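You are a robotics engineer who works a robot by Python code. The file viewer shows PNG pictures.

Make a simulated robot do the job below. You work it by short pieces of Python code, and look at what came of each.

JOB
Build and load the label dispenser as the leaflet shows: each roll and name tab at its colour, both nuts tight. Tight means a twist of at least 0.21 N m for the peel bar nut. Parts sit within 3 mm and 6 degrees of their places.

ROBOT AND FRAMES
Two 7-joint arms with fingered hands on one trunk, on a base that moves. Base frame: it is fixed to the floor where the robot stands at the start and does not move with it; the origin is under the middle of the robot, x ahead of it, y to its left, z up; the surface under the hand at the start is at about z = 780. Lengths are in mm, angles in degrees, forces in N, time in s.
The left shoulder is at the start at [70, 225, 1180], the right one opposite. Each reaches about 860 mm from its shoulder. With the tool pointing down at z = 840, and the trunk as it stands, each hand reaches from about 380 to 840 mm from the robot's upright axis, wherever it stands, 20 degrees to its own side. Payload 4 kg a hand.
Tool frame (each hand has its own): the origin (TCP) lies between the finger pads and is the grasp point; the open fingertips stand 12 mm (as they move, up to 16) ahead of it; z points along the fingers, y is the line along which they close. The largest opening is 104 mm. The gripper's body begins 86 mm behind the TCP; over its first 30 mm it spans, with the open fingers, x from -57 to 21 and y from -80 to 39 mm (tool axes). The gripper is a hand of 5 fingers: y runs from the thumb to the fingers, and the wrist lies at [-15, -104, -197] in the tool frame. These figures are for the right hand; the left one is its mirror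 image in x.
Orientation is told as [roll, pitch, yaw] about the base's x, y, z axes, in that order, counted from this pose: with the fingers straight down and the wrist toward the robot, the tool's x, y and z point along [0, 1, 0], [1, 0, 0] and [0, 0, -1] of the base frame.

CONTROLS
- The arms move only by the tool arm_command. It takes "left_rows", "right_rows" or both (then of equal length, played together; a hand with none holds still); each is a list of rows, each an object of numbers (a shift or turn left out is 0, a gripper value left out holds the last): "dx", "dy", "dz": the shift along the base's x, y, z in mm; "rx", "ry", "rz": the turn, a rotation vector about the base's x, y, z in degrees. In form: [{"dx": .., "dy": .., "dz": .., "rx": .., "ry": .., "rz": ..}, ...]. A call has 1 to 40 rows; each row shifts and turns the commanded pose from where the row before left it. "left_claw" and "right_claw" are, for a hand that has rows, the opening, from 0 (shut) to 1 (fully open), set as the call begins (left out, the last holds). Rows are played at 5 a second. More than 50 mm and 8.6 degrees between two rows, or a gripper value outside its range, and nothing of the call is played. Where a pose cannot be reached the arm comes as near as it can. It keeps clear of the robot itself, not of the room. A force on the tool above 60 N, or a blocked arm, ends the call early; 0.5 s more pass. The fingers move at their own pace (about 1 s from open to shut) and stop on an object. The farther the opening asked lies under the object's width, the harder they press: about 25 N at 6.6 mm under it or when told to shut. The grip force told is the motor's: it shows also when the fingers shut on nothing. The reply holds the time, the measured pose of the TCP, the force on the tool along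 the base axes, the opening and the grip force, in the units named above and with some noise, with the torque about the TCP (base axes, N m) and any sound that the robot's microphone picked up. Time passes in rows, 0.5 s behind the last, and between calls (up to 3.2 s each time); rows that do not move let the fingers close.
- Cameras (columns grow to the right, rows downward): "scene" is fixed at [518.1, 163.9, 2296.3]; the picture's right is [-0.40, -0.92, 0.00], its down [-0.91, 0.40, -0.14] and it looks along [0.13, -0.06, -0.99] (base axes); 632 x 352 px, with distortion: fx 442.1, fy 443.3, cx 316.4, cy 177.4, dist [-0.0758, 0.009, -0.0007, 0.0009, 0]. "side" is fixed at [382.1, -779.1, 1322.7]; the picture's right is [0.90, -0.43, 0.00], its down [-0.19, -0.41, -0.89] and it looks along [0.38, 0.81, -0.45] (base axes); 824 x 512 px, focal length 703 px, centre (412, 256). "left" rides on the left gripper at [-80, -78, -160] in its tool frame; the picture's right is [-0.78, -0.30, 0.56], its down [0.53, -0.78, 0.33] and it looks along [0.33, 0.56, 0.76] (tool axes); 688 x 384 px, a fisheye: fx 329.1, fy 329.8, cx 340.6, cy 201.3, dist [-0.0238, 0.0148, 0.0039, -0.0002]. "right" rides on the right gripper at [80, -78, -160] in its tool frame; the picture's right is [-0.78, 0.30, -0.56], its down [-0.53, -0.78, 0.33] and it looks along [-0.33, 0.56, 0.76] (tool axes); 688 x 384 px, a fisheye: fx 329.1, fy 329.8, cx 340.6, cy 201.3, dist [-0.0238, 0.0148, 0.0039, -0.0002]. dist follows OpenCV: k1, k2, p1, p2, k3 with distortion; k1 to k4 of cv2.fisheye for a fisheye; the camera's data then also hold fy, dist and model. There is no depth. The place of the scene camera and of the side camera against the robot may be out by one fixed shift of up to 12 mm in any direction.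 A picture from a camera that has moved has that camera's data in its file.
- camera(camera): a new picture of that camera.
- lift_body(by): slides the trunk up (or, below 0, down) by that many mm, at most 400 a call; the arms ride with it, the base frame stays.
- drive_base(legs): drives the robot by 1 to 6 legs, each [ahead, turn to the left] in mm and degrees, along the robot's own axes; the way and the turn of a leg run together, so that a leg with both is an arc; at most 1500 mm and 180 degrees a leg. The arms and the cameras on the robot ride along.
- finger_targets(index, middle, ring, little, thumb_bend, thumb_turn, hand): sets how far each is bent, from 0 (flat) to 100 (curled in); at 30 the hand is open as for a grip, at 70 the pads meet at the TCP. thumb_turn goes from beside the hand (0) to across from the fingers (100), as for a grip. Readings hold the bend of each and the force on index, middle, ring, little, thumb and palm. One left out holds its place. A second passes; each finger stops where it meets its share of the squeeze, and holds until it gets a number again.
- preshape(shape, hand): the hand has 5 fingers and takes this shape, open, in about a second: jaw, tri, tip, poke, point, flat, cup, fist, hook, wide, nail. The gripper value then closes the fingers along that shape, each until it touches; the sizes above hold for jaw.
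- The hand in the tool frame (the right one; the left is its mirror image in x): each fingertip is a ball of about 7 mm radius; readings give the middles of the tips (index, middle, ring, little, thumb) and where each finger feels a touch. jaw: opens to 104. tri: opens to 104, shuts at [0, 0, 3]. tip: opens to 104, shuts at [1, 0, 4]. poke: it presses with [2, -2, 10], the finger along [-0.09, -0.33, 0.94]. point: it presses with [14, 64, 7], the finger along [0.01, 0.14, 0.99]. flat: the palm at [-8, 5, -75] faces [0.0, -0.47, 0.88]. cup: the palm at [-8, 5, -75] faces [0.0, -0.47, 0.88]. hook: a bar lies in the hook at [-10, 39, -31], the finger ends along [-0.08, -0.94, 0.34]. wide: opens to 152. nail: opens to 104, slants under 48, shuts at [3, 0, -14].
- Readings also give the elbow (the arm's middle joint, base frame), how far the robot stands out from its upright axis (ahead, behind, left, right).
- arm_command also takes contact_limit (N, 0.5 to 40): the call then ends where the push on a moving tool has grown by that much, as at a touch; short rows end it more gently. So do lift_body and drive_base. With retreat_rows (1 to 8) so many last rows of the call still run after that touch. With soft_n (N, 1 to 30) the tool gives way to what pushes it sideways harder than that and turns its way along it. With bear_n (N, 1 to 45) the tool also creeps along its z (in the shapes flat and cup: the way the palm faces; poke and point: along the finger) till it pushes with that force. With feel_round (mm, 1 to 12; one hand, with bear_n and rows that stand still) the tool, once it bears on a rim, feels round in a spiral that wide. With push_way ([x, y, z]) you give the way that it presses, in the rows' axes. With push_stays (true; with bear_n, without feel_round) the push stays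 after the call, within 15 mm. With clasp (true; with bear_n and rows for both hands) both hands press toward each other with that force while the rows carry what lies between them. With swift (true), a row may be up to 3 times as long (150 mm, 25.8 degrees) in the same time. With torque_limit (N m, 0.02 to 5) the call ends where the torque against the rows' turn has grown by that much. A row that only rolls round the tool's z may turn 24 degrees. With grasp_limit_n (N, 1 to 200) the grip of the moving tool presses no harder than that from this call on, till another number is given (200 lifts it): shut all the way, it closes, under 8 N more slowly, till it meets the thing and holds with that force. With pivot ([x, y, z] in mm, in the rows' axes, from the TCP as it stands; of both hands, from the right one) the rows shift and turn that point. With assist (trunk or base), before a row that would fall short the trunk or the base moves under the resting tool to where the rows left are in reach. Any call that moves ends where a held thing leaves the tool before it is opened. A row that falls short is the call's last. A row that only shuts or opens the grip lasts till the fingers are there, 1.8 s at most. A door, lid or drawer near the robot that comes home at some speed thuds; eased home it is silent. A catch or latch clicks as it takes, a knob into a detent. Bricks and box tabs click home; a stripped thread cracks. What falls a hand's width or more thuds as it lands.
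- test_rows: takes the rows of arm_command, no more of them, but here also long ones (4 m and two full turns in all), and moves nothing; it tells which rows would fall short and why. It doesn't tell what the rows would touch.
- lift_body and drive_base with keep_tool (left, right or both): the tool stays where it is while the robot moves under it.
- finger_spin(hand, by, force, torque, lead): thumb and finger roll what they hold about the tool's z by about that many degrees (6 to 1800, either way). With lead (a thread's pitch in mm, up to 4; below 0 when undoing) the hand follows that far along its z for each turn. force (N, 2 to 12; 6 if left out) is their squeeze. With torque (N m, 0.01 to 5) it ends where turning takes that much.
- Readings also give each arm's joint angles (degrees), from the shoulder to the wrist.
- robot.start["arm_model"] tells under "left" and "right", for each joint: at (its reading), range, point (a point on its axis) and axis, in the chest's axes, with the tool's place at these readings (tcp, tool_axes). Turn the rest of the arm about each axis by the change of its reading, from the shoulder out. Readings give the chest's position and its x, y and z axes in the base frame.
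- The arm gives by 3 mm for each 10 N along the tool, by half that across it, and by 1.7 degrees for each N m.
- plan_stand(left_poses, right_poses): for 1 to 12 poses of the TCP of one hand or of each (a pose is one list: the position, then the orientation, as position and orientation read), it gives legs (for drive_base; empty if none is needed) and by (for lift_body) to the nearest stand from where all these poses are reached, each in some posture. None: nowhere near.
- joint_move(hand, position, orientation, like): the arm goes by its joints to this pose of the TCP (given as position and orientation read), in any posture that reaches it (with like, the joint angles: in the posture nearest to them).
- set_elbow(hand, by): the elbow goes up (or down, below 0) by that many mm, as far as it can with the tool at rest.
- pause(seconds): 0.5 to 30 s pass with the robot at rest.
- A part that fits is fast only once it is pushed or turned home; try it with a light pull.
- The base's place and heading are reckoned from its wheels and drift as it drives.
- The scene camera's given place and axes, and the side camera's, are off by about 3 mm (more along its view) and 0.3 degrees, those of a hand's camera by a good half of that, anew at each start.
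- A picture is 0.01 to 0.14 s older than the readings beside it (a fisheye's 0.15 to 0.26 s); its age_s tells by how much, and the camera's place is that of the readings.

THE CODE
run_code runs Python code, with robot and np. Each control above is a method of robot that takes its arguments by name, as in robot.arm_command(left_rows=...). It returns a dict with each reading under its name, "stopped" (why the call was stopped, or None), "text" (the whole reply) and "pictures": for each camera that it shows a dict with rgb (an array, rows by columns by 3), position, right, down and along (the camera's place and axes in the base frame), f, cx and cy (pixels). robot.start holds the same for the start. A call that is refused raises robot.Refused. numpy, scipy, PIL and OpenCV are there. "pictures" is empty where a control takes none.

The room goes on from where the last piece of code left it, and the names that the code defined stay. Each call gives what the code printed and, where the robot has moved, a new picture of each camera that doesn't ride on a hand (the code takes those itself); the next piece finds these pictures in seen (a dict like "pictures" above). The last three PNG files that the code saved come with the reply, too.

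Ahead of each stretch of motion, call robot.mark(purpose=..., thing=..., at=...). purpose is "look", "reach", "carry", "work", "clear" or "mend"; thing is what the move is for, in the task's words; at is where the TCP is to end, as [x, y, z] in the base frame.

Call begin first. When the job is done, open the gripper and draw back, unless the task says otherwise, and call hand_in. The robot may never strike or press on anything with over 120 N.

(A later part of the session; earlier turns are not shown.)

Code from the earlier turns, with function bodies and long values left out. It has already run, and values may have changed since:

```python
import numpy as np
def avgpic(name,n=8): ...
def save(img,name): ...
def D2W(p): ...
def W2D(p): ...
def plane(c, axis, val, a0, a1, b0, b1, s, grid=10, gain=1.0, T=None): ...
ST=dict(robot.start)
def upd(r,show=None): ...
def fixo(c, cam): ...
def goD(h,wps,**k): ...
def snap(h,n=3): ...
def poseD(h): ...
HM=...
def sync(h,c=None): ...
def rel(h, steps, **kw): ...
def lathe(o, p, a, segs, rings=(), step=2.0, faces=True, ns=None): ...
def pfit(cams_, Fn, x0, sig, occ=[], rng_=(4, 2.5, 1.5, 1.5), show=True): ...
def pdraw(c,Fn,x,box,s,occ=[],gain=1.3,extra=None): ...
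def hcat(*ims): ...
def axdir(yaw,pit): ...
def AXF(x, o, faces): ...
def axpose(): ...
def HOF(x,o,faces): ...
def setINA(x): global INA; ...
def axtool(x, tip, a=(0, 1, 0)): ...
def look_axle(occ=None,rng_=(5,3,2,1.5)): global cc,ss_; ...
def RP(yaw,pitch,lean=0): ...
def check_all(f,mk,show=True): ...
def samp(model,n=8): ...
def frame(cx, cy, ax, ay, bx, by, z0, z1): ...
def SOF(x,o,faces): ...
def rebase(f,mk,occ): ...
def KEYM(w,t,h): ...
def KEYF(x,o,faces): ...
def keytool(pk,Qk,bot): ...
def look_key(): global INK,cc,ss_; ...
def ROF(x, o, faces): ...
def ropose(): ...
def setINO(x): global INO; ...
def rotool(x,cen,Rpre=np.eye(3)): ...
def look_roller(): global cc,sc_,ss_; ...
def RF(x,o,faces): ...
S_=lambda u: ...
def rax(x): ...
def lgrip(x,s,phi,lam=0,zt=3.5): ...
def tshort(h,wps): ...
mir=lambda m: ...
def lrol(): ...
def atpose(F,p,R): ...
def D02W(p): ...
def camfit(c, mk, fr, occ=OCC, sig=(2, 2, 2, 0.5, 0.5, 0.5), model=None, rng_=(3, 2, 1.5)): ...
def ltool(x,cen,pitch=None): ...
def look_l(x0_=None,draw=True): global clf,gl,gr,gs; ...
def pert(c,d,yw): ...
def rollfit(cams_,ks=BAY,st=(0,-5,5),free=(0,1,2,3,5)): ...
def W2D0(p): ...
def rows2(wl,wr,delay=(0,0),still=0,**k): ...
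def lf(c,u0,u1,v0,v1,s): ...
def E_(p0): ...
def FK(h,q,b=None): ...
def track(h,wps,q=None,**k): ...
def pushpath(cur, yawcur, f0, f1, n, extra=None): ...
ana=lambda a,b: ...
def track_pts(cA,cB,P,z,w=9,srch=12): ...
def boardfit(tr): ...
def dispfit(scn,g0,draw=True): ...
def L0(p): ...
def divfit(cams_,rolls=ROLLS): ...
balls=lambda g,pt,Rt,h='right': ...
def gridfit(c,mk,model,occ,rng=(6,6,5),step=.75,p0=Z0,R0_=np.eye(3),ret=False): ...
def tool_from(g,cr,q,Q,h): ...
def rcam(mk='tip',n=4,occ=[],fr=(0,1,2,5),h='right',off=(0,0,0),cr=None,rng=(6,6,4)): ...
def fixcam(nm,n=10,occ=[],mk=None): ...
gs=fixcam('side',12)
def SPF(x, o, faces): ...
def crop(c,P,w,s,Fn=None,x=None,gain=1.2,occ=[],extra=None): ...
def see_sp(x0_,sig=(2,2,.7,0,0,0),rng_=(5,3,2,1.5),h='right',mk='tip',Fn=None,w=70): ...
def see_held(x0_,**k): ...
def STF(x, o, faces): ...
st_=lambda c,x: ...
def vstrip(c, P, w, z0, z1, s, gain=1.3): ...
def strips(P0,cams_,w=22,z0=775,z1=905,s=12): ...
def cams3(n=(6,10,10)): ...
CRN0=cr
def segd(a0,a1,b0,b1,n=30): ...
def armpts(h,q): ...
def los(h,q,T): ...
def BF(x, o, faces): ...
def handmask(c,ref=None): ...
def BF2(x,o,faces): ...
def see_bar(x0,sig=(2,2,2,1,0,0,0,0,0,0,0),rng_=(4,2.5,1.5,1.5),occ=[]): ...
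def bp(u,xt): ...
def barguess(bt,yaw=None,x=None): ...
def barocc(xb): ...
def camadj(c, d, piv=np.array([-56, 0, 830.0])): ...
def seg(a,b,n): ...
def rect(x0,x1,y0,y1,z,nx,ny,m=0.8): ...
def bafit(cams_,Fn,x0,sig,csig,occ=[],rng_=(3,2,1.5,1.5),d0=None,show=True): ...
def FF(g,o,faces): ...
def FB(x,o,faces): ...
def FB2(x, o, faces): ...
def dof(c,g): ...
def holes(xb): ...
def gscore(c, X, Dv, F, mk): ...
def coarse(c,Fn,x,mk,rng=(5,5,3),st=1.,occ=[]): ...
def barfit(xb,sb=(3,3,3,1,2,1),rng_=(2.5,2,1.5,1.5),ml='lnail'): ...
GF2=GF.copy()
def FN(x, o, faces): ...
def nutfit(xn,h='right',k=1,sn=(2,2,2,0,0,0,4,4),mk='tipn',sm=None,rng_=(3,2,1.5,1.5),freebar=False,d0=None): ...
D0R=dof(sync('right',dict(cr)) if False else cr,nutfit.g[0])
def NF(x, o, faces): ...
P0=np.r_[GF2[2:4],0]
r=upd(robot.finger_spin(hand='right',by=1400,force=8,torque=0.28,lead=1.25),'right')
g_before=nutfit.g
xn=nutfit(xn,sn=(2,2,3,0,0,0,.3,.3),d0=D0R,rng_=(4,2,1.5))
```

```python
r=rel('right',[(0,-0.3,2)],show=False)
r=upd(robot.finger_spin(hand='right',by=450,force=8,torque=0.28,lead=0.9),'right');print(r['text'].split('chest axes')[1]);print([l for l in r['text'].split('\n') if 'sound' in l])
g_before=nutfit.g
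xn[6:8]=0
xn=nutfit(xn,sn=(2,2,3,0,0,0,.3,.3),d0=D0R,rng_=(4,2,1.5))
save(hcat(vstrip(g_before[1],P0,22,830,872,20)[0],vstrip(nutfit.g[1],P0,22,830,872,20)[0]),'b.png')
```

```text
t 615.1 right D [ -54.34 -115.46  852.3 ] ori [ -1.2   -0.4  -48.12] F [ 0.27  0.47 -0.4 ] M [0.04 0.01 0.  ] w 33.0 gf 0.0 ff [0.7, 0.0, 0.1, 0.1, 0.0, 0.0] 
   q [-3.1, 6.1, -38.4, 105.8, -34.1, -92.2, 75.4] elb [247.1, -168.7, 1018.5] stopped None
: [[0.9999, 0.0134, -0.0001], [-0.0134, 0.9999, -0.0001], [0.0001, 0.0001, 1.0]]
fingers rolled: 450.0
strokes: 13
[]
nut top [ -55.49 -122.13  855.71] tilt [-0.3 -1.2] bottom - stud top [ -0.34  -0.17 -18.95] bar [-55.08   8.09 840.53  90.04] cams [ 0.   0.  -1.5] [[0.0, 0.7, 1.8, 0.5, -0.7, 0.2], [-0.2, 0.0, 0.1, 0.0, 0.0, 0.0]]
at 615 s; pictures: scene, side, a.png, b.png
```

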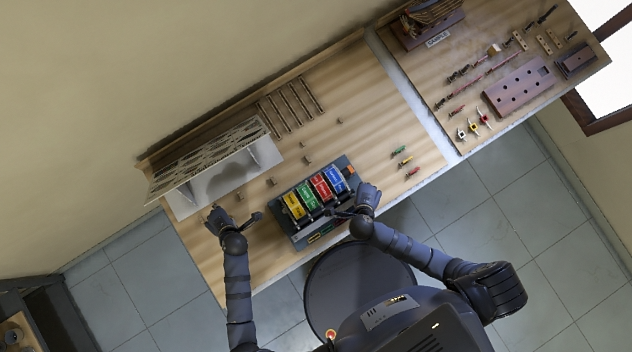

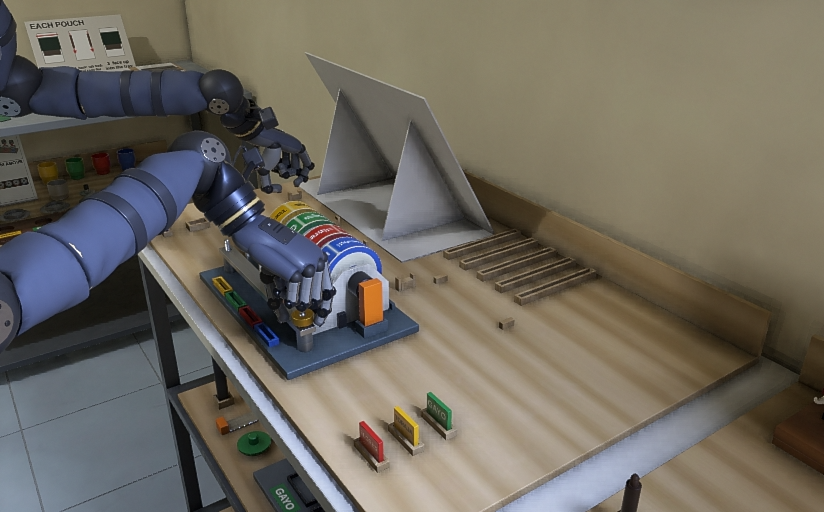

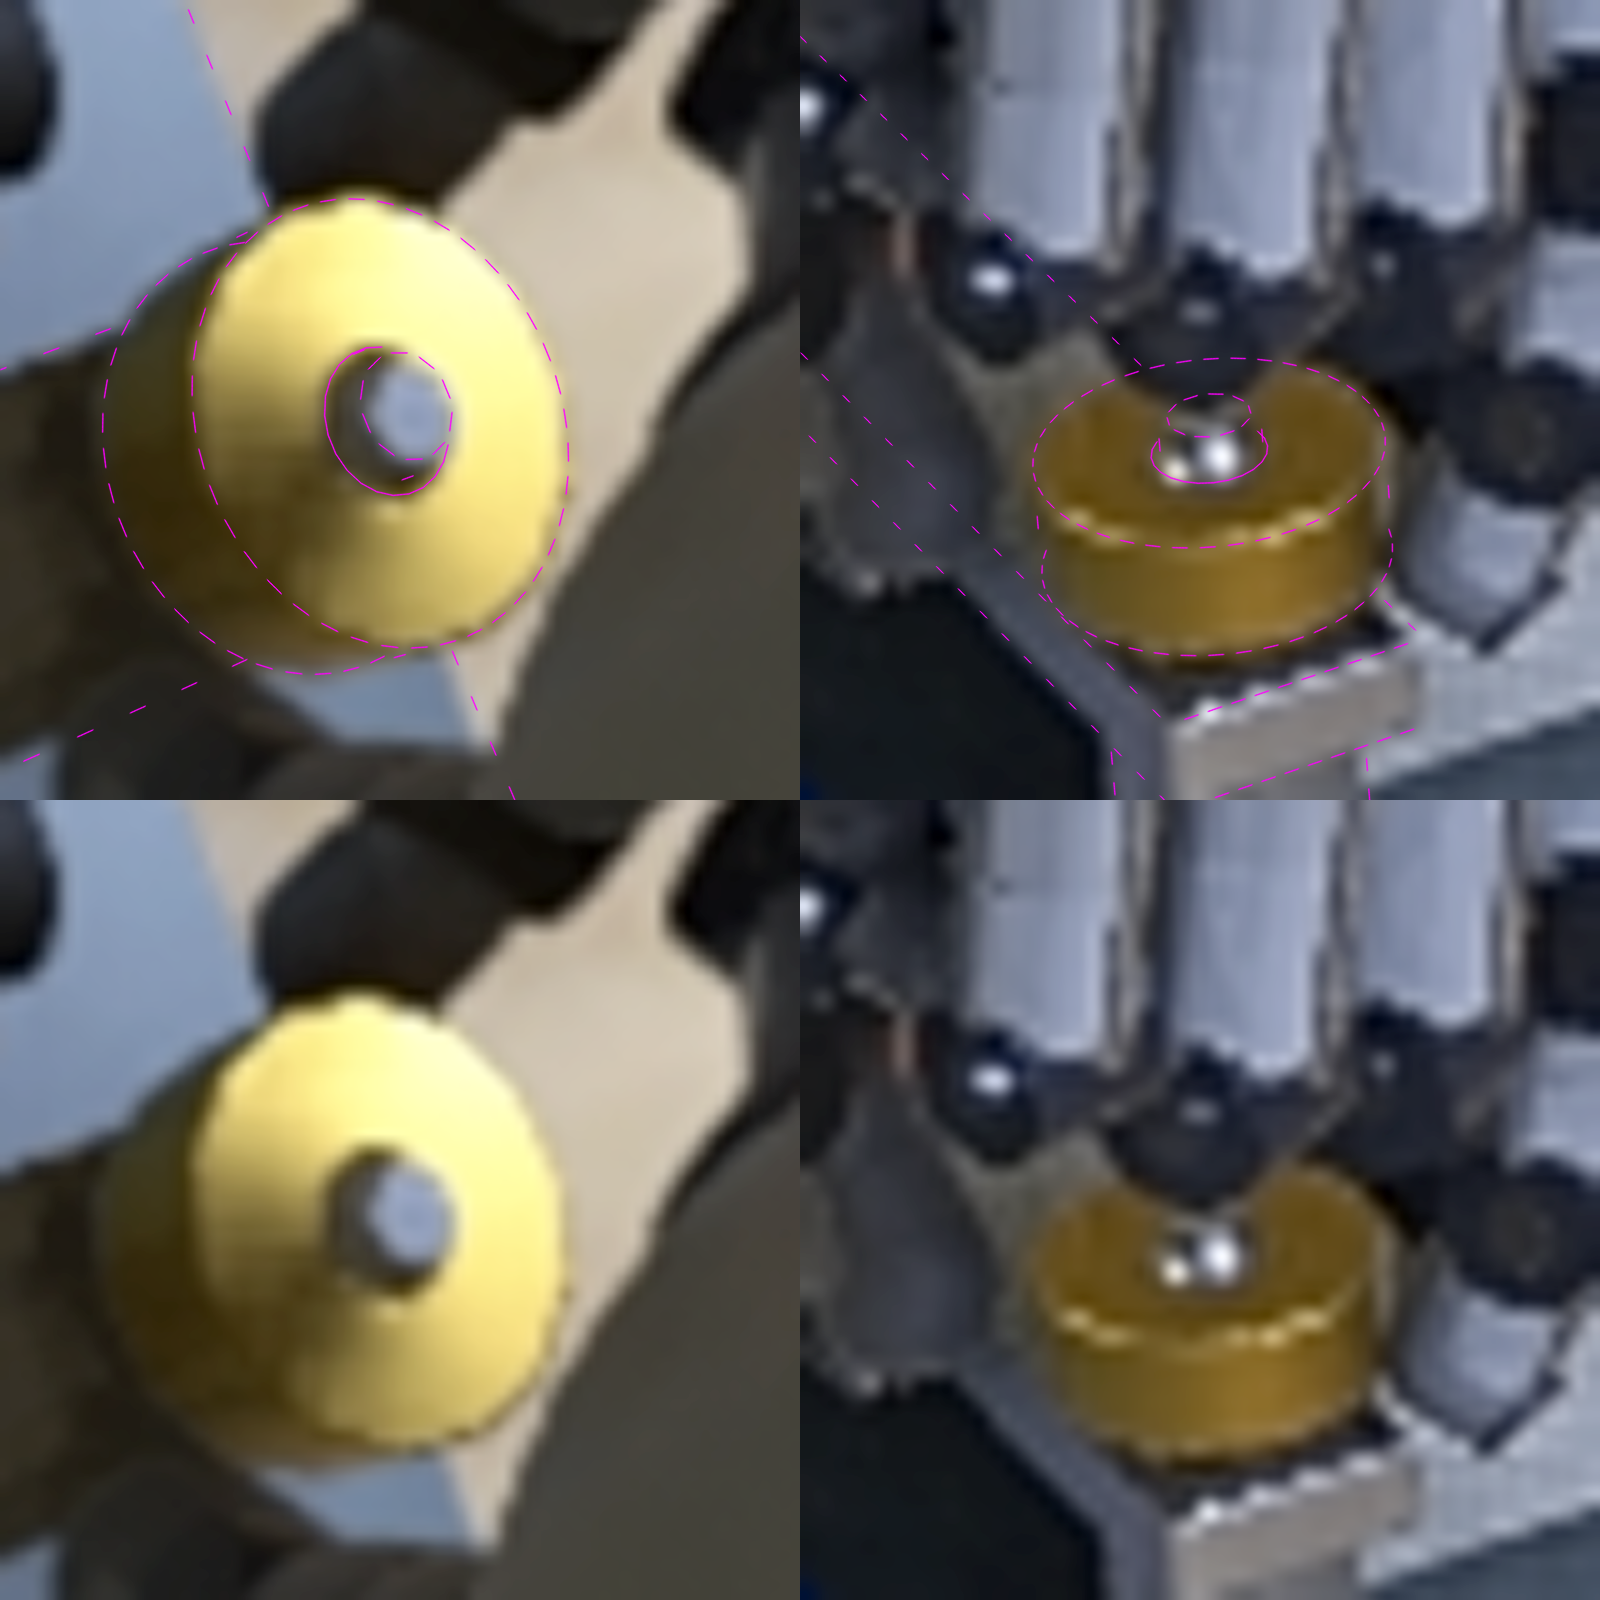

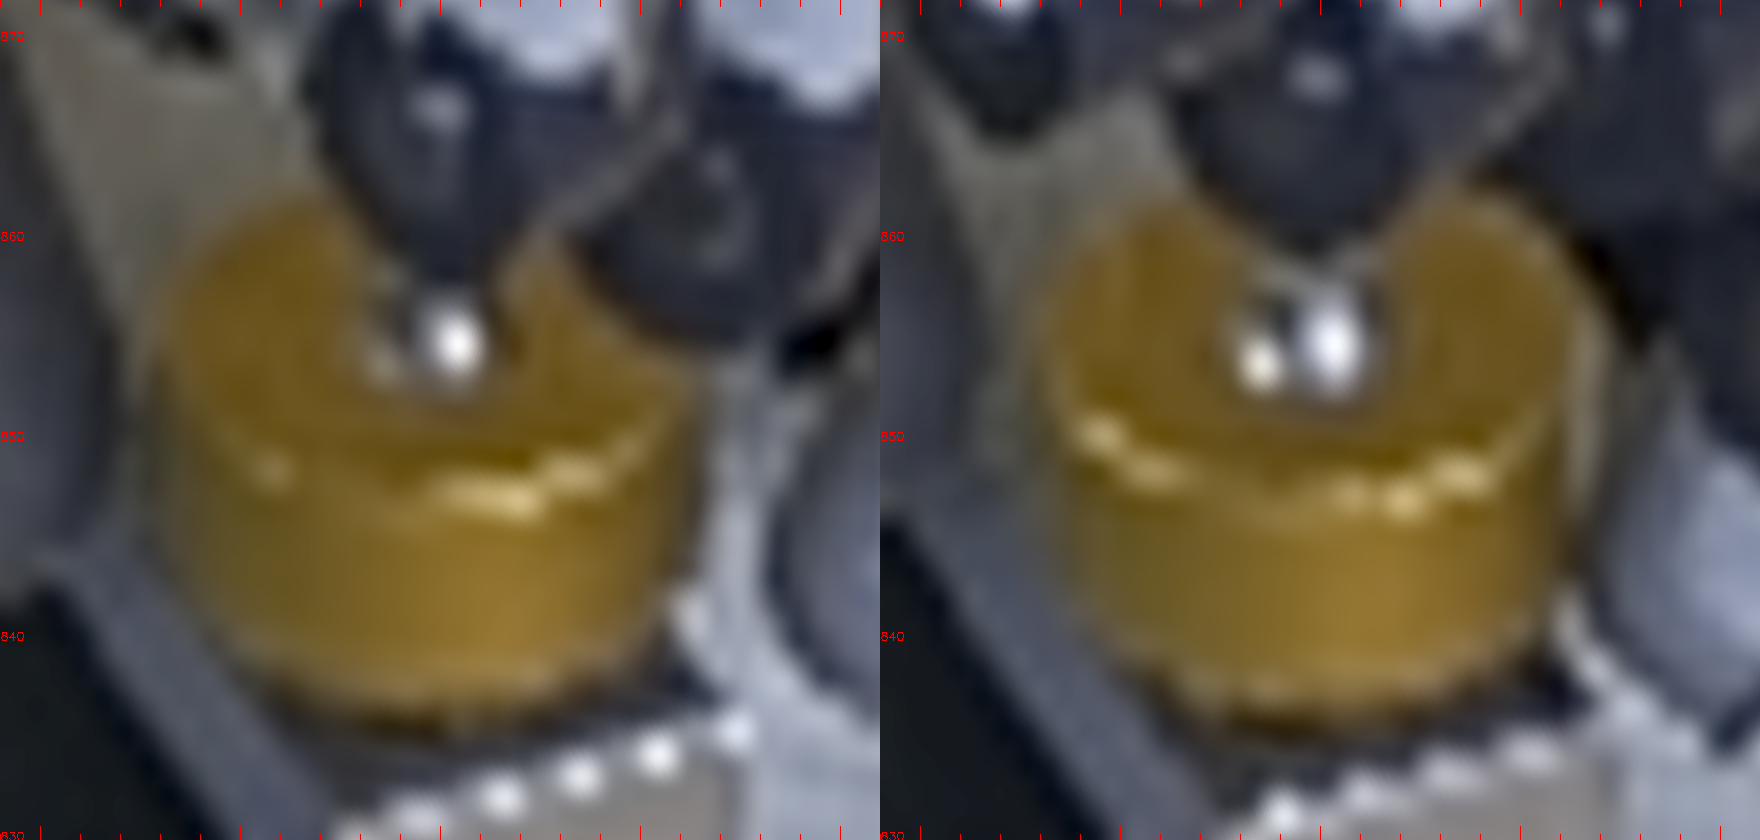

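```python
print(r['text'][r['text'].find('right_position'):]);print([k for k in r if k not in robot.start])
c=fixo(sync('right',snap('right',8)),'right');p,R=poseD('right')
x0_=xn.copy();x0_[6:8]=0;x0_[:3]=W2D(c['position'])+(xn[:3]-W2D(nutfit.g[0]['position']))
xt=pfit([(c,HM['tipn'],1)],NF,x0_,(2,2,.5,0,0,0,0,0),rng_=(4,2,1.5));print('in tool',R.T@(xt[:3]-p),'D offset',xt[:3]-p)
save(hcat(crop(c,xt[:3],70,7,NF,xt,extra=balls(c,p,R,'right')),crop(nutfit.g[1],xn[:3],49,10)),'a.png')
```

```text
right_position: [573.3, -34.4, 852.3]
right_orientation: [-1.2, -0.4, -39.8]
right_ft_force: [0.2, 0.5, -0.4]
right_mean force: [1.32, 0.65, -0.14]
right_moment: [0.04, 0.02, 0.0]
right_grip_width: 33.0
right_grip_force: 0.0
right_shape: tip
right_bend: [56.0, 98.0, 100.0, 100.0, 58.0, 100.0]
right_finger forces: [0.7, 0.0, 0.1, 0.1, 0.0, 0.0]
right_fingertips: [[1.1, 23.7, 3.8], [-8.3, -4.5, -54.5], [-25.2, -6.0, -62.7], [-36.4, -7.0, -69.5], [-1.8, -22.1, 3.3]]
right_touch: [[-1.4, 19.2, 3.9], -, -, -, -]
right_joint angles: [-3.1, 6.1, -38.4, 105.8, -34.1, -92.2, 75.4]
right_elbow: [247.1, -168.7, 1018.5]
trunk travel left (down, up): [-842.0, 98.0]
robot x, y, heading: [173.9, 77.5, 0.8]
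stands out: [578.0, 270.0, 465.0, 316.0]
chest position: [176.9, 76.0, 1347.8]
chest axes: [[0.9999, 0.0134, -0.0001], [-0.0134, 0.9999, -0.0001], [0.0001, 0.0001, 1.0]]
fingers rolled: 450.0
strokes: 13
['left_mean force', 'right_mean force', 'right_touch', 'fingers rolled', 'strokes']
pfit [ -55.36 -122.17  853.22   13.7    10.      4.5     0.      0.  ] n [69] mad 0.36
in tool [-4.    5.66 -2.36] D offset [ 0.82 -6.84  2.49]
at 615 s; pictures: a.png
```

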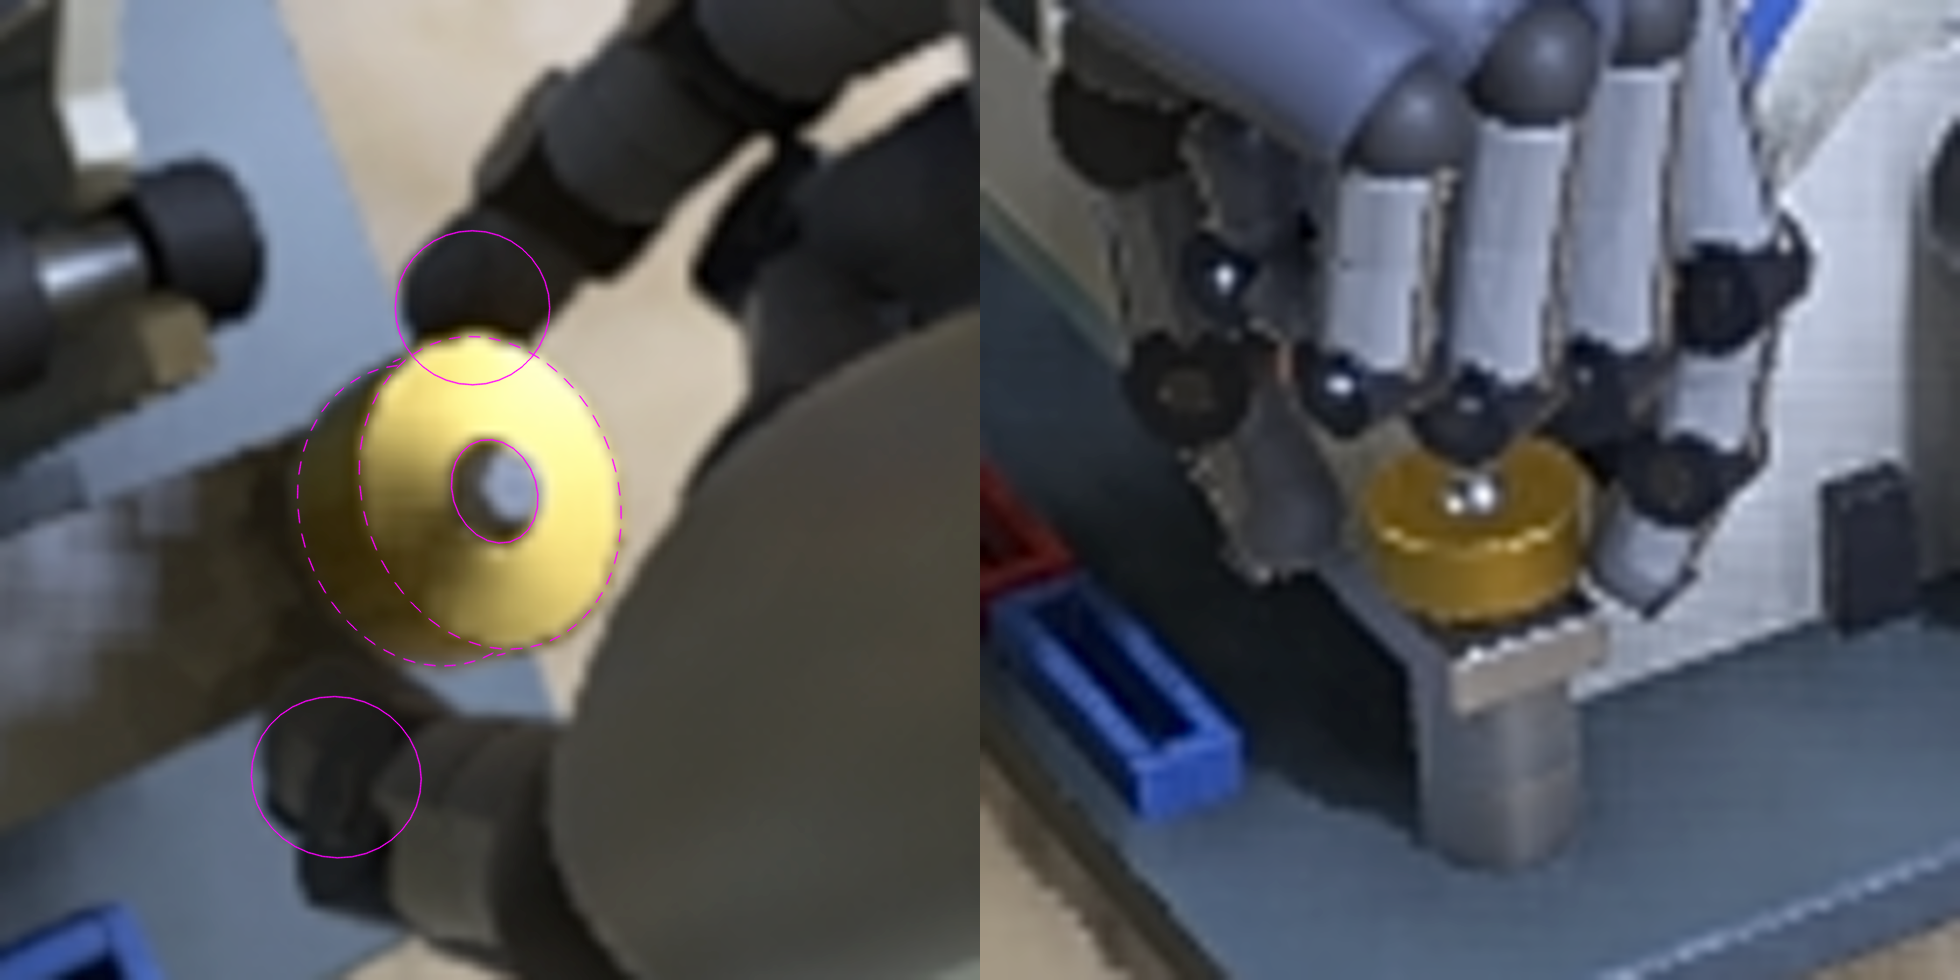

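```python
p,R=poseD('right');tgt=p+np.array([0.8,-6.6,0.8])
r=goD('right',[(tgt,RP(-28,0))],claw=0.39,v=3,w=6,still=2)
def nut_in_tool(h,x0_,mk):
    c=fixo(sync(h,snap(h,8)),h);p,R=poseD(h);x0_=x0_.copy();x0_[:3]=p+R@[0,0,-2]
    xt=pfit([(c,HM[mk],1)],NF,x0_,(3,3,.5,0,0,0,0,0),rng_=(6,4,2,1.5));print('in tool',R.T@(xt[:3]-p),'D offset',xt[:3]-p)
    sd=dict(gs);sd['rgb']=avgpic('side',8)['rgb']
    save(hcat(crop(c,xt[:3],70,7,NF,xt,extra=balls(c,p,R,h)),crop(sd,xt[:3],49,10)),'a.png');return xt
xt=nut_in_tool('right',xt,'tipn');print(ST['right_fingertips'])
```

```text
t 616.8 right D [ -53.99 -119.96  854.4 ] ori [  0.     0.   -28.12] F [-0.2   0.03 -0.6 ] M [ 0.02 -0.    0.  ] w 40.9 gf 0.2 ff [0.1, 0.1, 0.1, 0.0, 0.1, 0.1] 
   q [-2.6, 17.6, -41.2, 111.7, -21.9, -81.9, 65.2] elb [252.7, -234.6, 1029.2] stopped None
pfit [ -54.7  -118.9   857.36   13.7    10.      4.5     0.      0.  ] n [76] mad 0.49
in tool [ 1.87 -0.99 -3.67] D offset [0.01 2.12 3.67]
[[0.3, 27.5, 4.2], [-9.2, -3.2, -46.7], [-25.3, -7.0, -56.0], [-36.4, -7.6, -61.9], [-1.2, -28.2, 2.8]]
at 617 s; pictures: scene, side, a.png
```

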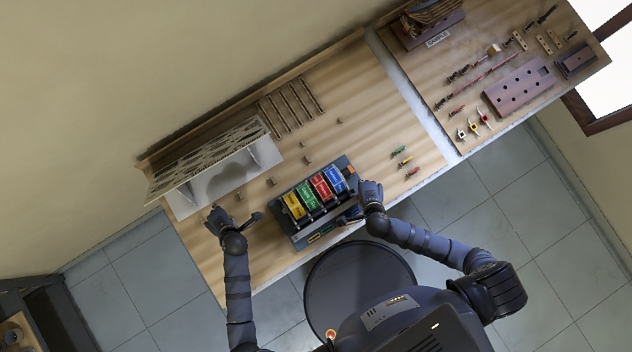

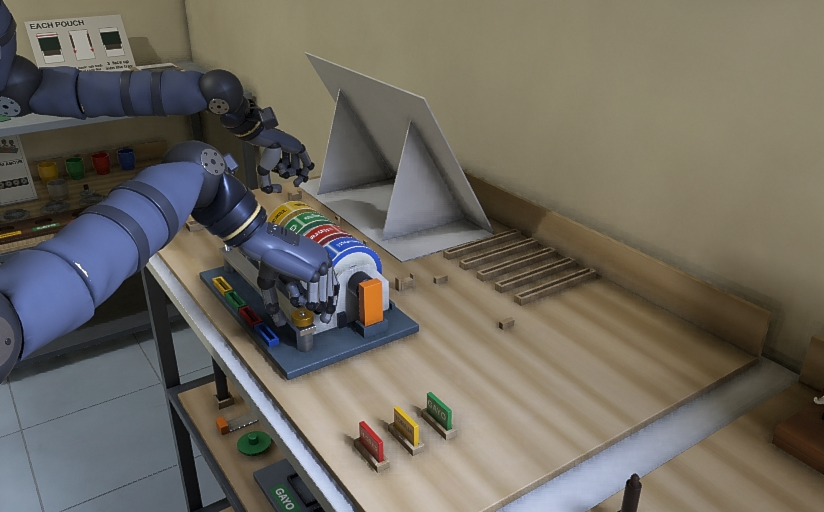

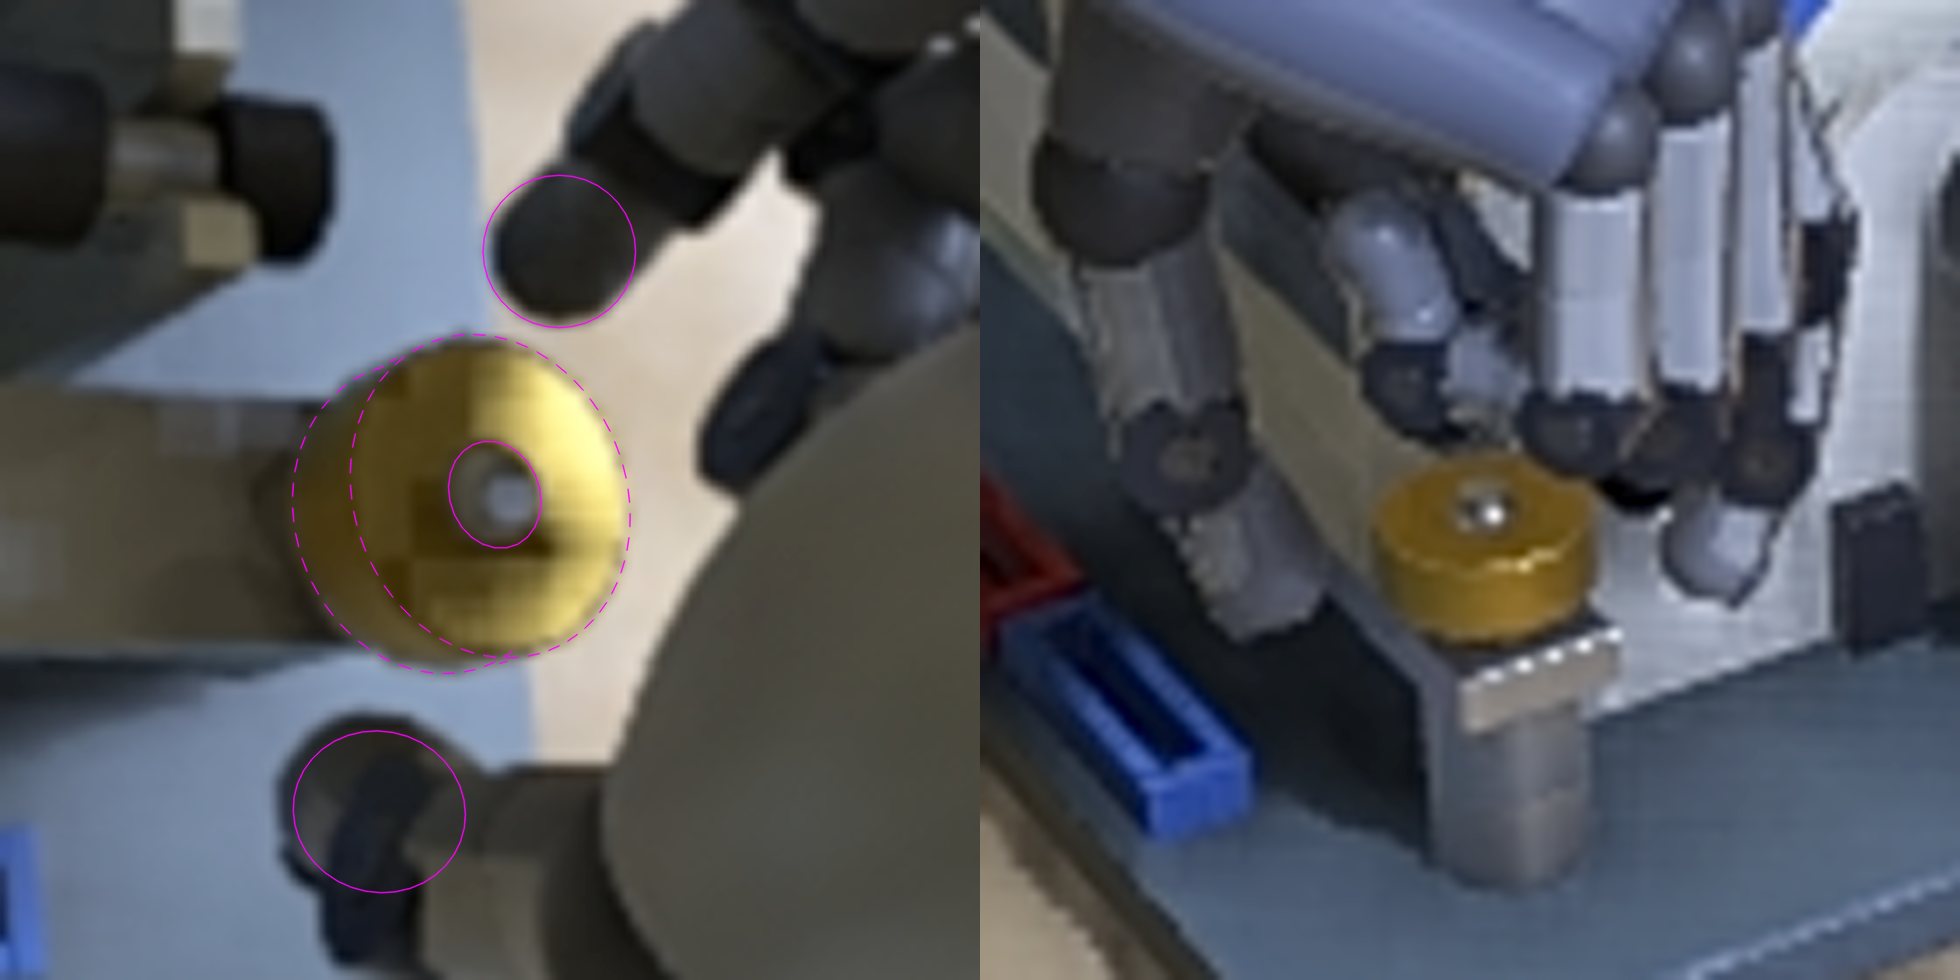

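```python
r=rel('right',[(0.1,0.4,0)]+[(0,0,0)]*3,claw=0,grasp_limit_n=16);print(r.get('right_touch'),ST['right_fingertips'][0],ST['right_fingertips'][4],r.get('right_mean force'))
r=rel('right',[(0,0,0,0,0,-2)]*10,torque_limit=0.27);print(r.get('right_touch'),ST['right_fingertips'][0],ST['right_fingertips'][4],[l for l in r['text'].split('\n') if 'sound' in l])
xt=nut_in_tool('right',xt,'tipn')
```

```text
t 619.0 right D [ -51.81 -119.57  853.3 ] ori [  0.1    0.   -28.12] F [ 1.12  1.45 -0.3 ] M [-0.01  0.02  0.03] w 22.6 gf 15.8 ff [14.3, 0.0, 0.0, 0.1, 13.5, 0.0] 
   q [-2.5, 17.4, -41.3, 111.3, -22.0, -81.7, 65.3] elb [248.7, -235.4, 1027.5] stopped None
[[-0.5, 11.3, 3.7], None, None, None, [1.0, -13.9, 1.9]] [1.2, 15.3, 4.2] [0.2, -18.2, 1.8] [0.88, 0.71, 0.17]
t 622.0 right D [ -56.33 -122.85  853.6 ] ori [  0.     0.   -47.82] F [-3.35 -4.26 -0.1 ] M [-0.01  0.    0.11] w 21.3 gf 16.4 ff [12.8, 0.1, 0.0, 0.0, 13.9, 0.0] 
   q [-1.4, 10.8, -41.0, 107.4, -29.6, -93.3, 78.9] elb [257.7, -198.5, 1017.1] stopped None
[[1.2, 12.4, 3.9], None, None, None, [2.8, -14.2, 2.5]] [-0.1, 15.8, 3.6] [0.7, -18.9, 1.6] []
pfit [ -54.26 -118.65  856.39   13.7    10.      4.5     0.      0.  ] n [74] mad 0.30
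in tool [ 4.98 -1.16 -5.06] D offset [2.91 4.21 5.06]
at 622 s; pictures: scene, side, a.png
```

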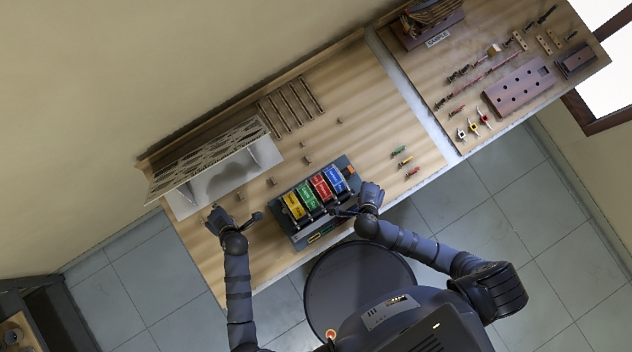

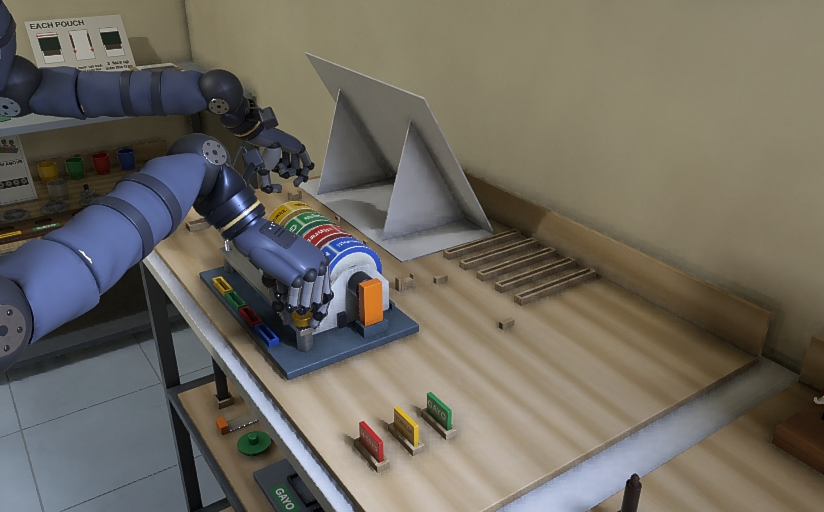

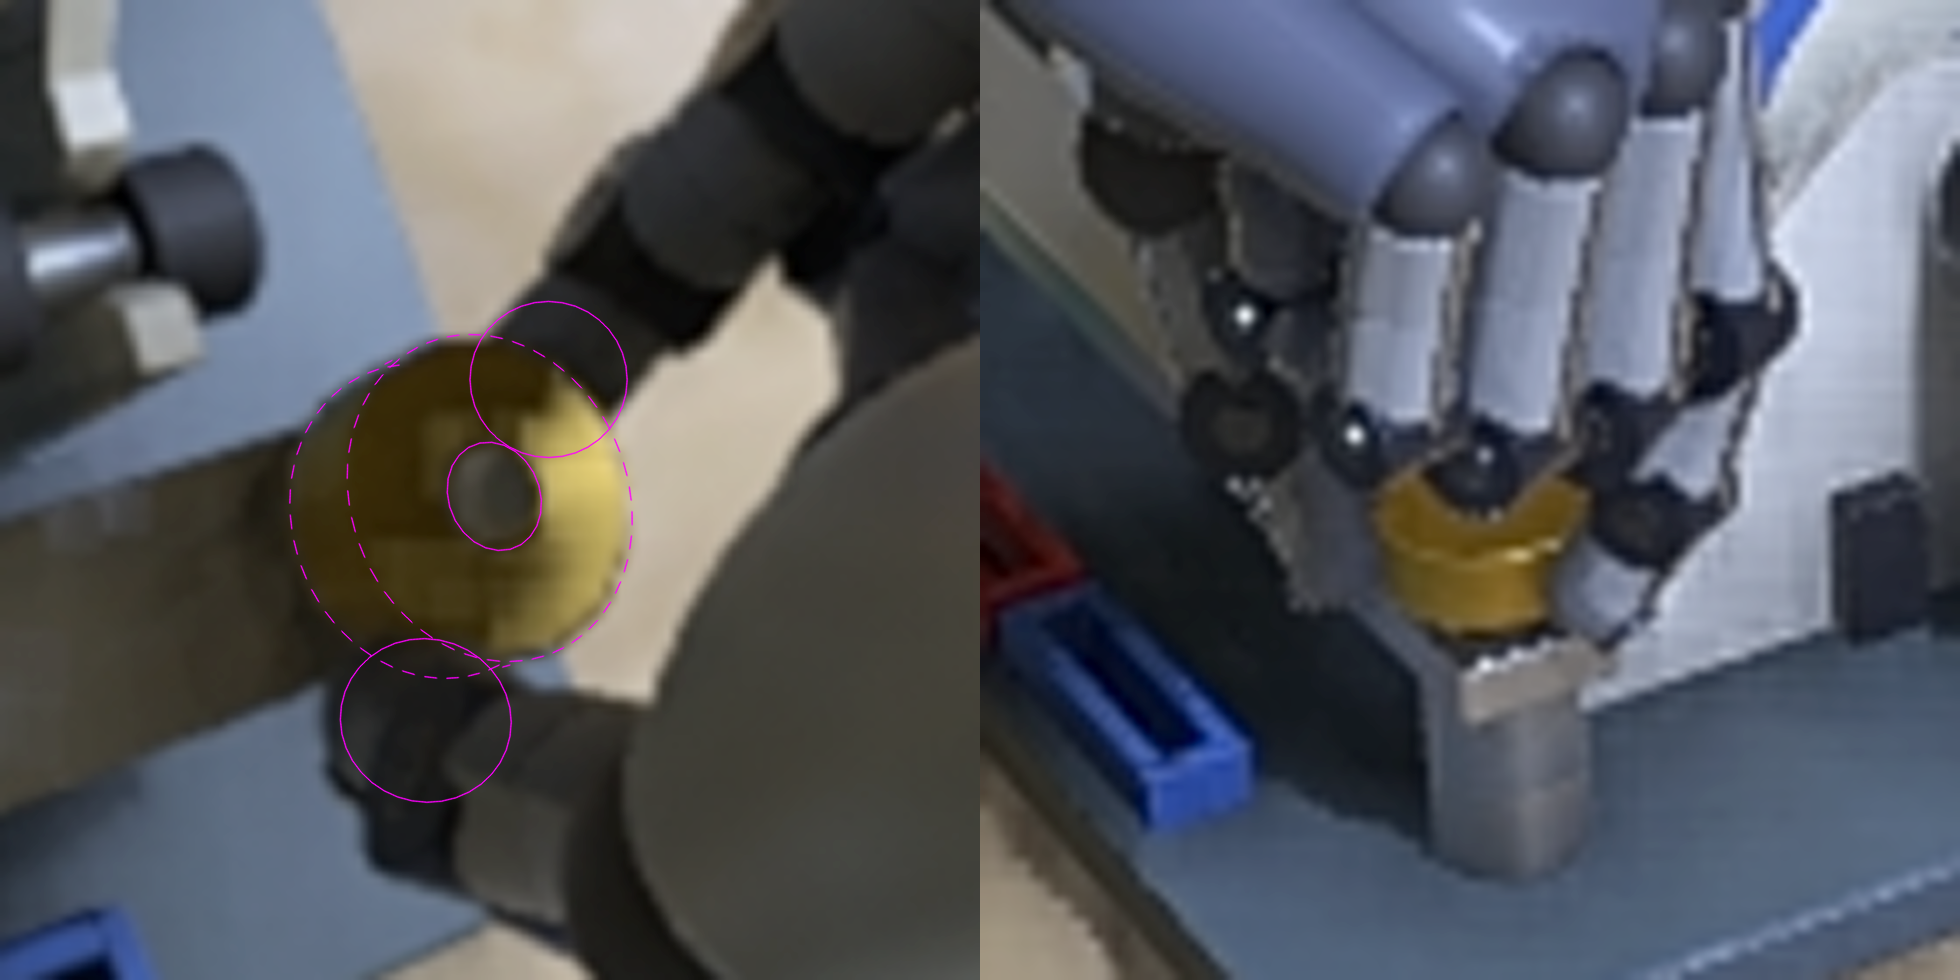

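```python
print({k:v for k,v in ST.items() if k not in robot.start and k!='text'})
print(r['text'][r['text'].find('right_position'):])
cA_=fixo(sync('right',snap('right',12)),'right')
save(hcat(plane(cA_,'z',xt[2],xt[0]-18,xt[0]+18,xt[1]-18,xt[1]+18,25,grid=0),plane(CRN0,'z',806.4,202.6-18,202.6+18,-111.9-18,-111.9+18,25,grid=0)),'a.png')
```

```text
{"right joints allow a turn about the tool's z of": [40.0, -300.0], 'left_mean force': [-0.11, 0.12, -0.03], 'right_mean force': [0.88, 0.71, 0.17], 'right_touch': [[1.2, 12.4, 3.9], None, None, None, [2.8, -14.2, 2.5]], 'stopped in row 4 (right hand)': "the force on the tool changed by as much as was asked; the commanded pose now lies on the row's line, as far along as the tool got", 'stopped in row 5 (right hand)': "the force on the tool changed by as much as was asked; the commanded pose now lies on the row's line, as far along as the tool got", 'stopped in row 6 (right hand)': "the force on the tool changed by as much as was asked; the commanded pose now lies on the row's line, as far along as the tool got", 'stopped in row 7 (right hand)': "the force on the tool changed by as much as was asked; the commanded pose now lies on the row's line, as far along as the tool got", 'stopped in row 10 (right hand)': "the force on the tool changed by as much as was asked; the commanded pose now lies on the row's line, as far along as the tool got", 'stopped in row 8 (right hand)': "the force on the tool changed by as much as was asked; the commanded pose now lies on the row's line, as far along as the tool got", 'stopped in row 11 (right hand)': "the force on the tool changed by as much as was asked; the commanded pose now lies on the row's line, as far along as the tool got", 'stopped in row 19 (right hand)': "the force on the tool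 changed by as much as was asked; the commanded pose now lies on the row's line, as far along as the tool got", 'right hand out of reach, approached as far as the arm can': 'row 7 (row 7: joint 4 at its end (1 is at the shoulder); short by 11.0 mm and 0.0 degrees)', 'stopped in row 18 (right hand)': "the force on the tool changed by as much as was asked; the commanded pose now lies on the row's line, as far along as the tool got", 'stopped in row 22 (right hand)': "the force on the tool changed by as much as was asked; the commanded pose now lies on the row's line, as far along as the tool got", 'stopped in row 15 (right hand)': "the force on the tool changed by as much as was asked; the commanded pose now lies on the row's line, as far along as the tool got", 'stopped in row 20 (right hand)': "the force on the tool changed by as much as was asked; the commanded pose now lies on the row's line, as far along as the tool got", 'stopped in leg 1': "the force on the tool changed by as much as was asked; the commanded pose now lies on the row's line, as far along as the tool got", "left joints allow a turn about the tool's z of": [190.0, -160.0], 'left_touch': [[-4.5, 18.4, -7.0], None, None, None, None], 'stopped in row 5 (left hand)': "the force on the tool changed by as much as was asked; the commanded pose now lies on the row's line, as far along as the tool got", 'stopped in row 6 (left hand)': "the force on the tool changed by as much as was asked; the commanded pose now lies on the row's line, as far along as the tool got", 'fingers rolled': 450.0, 'strokes': 13}
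right_position: [572.4, -42.0, 853.6]
right_orientation: [0.0, 0.0, -39.5]
right_ft_force: [-2.7, -4.7, -0.1]
right_moment: [-0.01, 0.0, 0.11]
right_grip_width: 21.3
right_grip_force: 16.4
right_shape: tip
right_bend: [63.0, 100.0, 100.0, 100.0, 60.0, 100.0]
right_finger forces: [12.8, 0.1, 0.0, 0.0, 13.9, 0.0]
right_fingertips: [[-0.1, 15.8, 3.6], [-9.1, -2.5, -59.0], [-25.7, -3.2, -64.4], [-37.0, -5.2, -71.9], [0.7, -18.9, 1.6]]
right_touch: [[1.2, 12.4, 3.9], -, -, -, [2.8, -14.2, 2.5]]
right_joint angles: [-1.4, 10.8, -41.0, 107.4, -29.6, -93.3, 78.9]
right_elbow: [257.7, -198.5, 1017.1]
right joints allow a turn about the tool's z of: [40.0, -300.0]
trunk travel left (down, up): [-842.0, 98.0]
robot x, y, heading: [173.9, 77.5, 0.7]
stands out: [577.0, 270.0, 464.0, 343.0]
chest position: [175.8, 74.8, 1346.5]
chest axes: [[0.9999, 0.013, 0.0004], [-0.013, 0.9999, 0.0009], [-0.0004, -0.0009, 1.0]]
at 622 s; pictures: a.png
```

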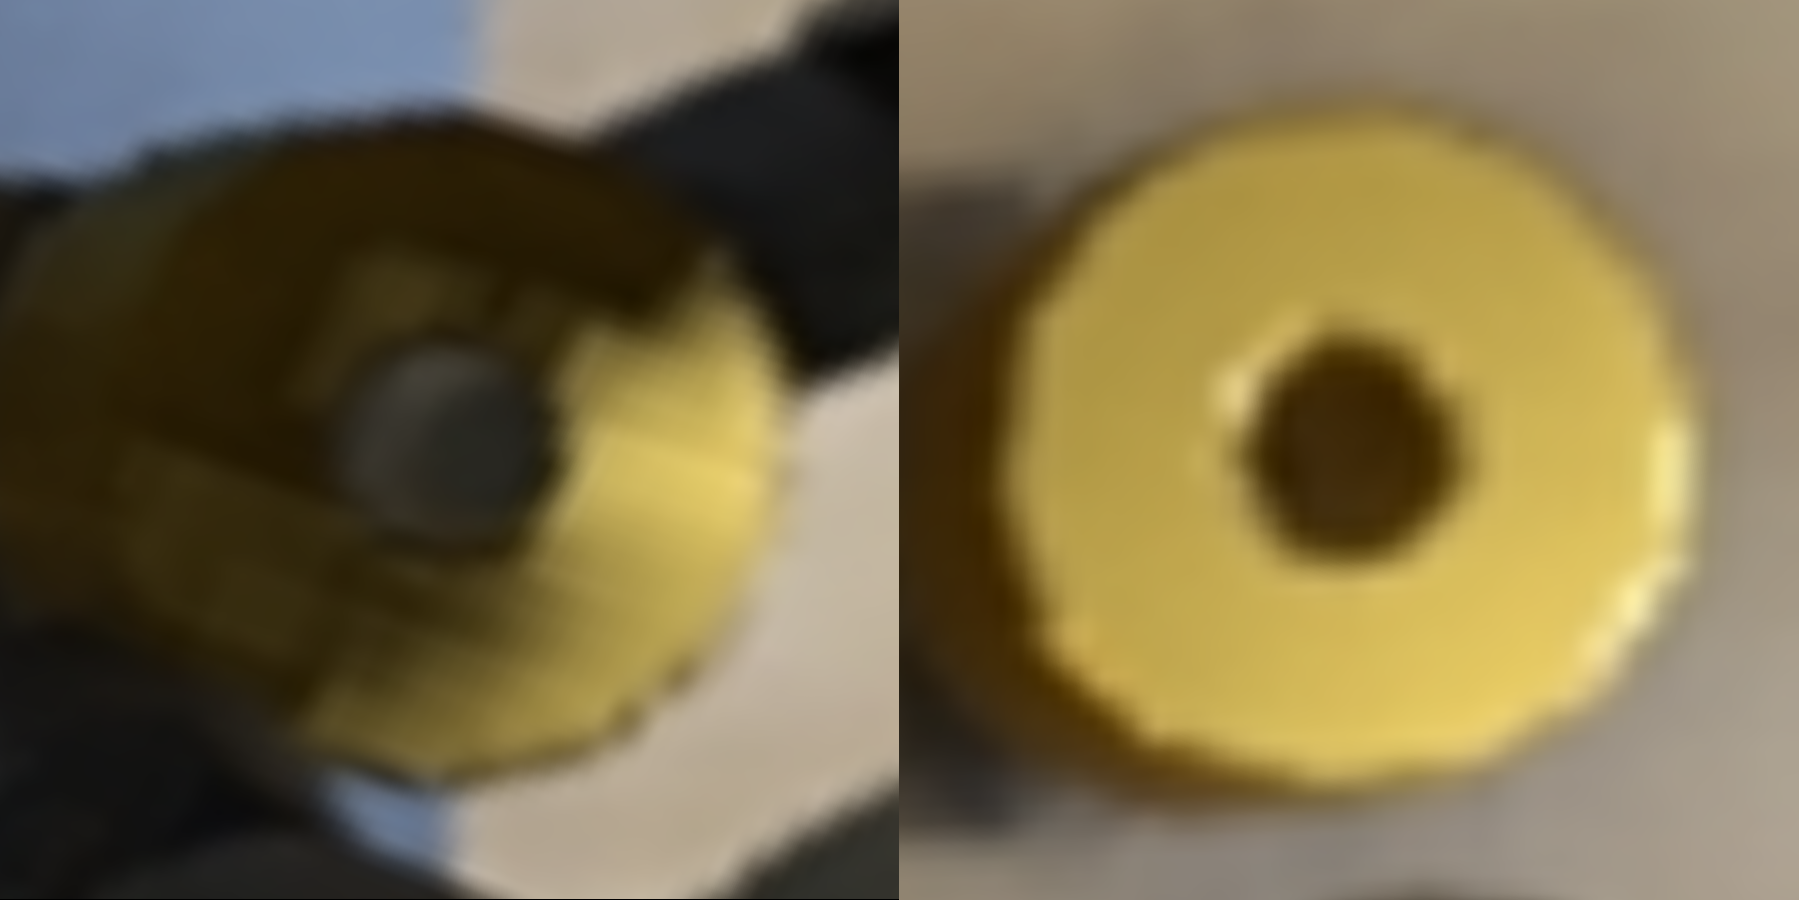

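```python
robot.mark(purpose="work",thing="tighten the right nut with a three-finger grip",at=[float(a) for a in D2W([-53,-120,854])])
r=upd(robot.preshape(shape='tri',hand='right'),'right')
c=sync('right',snap('right',4));p,R=poseD('right')
xt=pfit([(fixo(c,'right'),HM['tipn'],1)],NF,np.r_[p+R@[3,-.5,-3],xt[3:]],(3,3,.5,0,0,0,0,0),rng_=(6,4,2,1.5));print('in tool',R.T@(xt[:3]-p),xt[:3]-p)
v=R.T@(xt[:3]-p);v=v+(v-np.array([80,-78,-160]))*(-2.5-v[2])/(v[2]+160);print(v)
r=goD('right',[(p+R@[v[0],v[1],0]+[0,0,0.5],RP(-32,0))],claw=0.36,v=3,w=4,still=2,grasp_limit_n=200)
xt=nut_in_tool('right',xt,'tipn');print(ST['right_fingertips'])
```

```text
t 622.9 right D [ -53.37 -119.85  852.8 ] ori [  0.1   -0.1  -47.92] F [-0.64 -0.92  0.7 ] M [0.02 0.01 0.03] w 95.9 gf 0.1 ff [0.1, 0.0, 0.0, 0.1, 0.0, 0.1] 
   q [-1.2, 10.5, -41.0, 107.2, -29.6, -93.1, 79.0] elb [257.9, -193.6, 1020.8] stopped None
pfit [ -53.86 -120.91  854.64   13.7    10.      4.5     0.      0.  ] n [78] mad 0.41
in tool [ 0.51  0.4  -3.11] [0.64 0.04 3.12]
[ 0.2   0.71 -2.5 ]
t 624.9 right D [ -53.11 -122.21  854.2 ] ori [ -0.1    0.3  -32.02] F [-0.86 -0.38 -0.8 ] M [-0.03  0.03  0.01] w 37.1 gf 0.0 ff [0.1, 0.1, 0.0, 0.0, 0.1, 0.1] 
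   q [-0.6, 17.7, -43.3, 110.7, -22.1, -85.3, 70.0] elb [263.0, -234.6, 1030.0] stopped None
pfit [ -54.16 -120.57  854.66   13.7    10.      4.5     0.      0.  ] n [78] mad 0.38
in tool [ 0.4  -0.67 -2.09] D offset [-0.35  0.7   2.09]
[[8.4, 26.3, 4.1], [-9.0, 26.3, 3.6], [-24.7, -7.6, -55.4], [-36.2, -7.4, -62.1], [-0.2, -27.0, 2.8]]
at 625 s; pictures: scene, side, a.png
```

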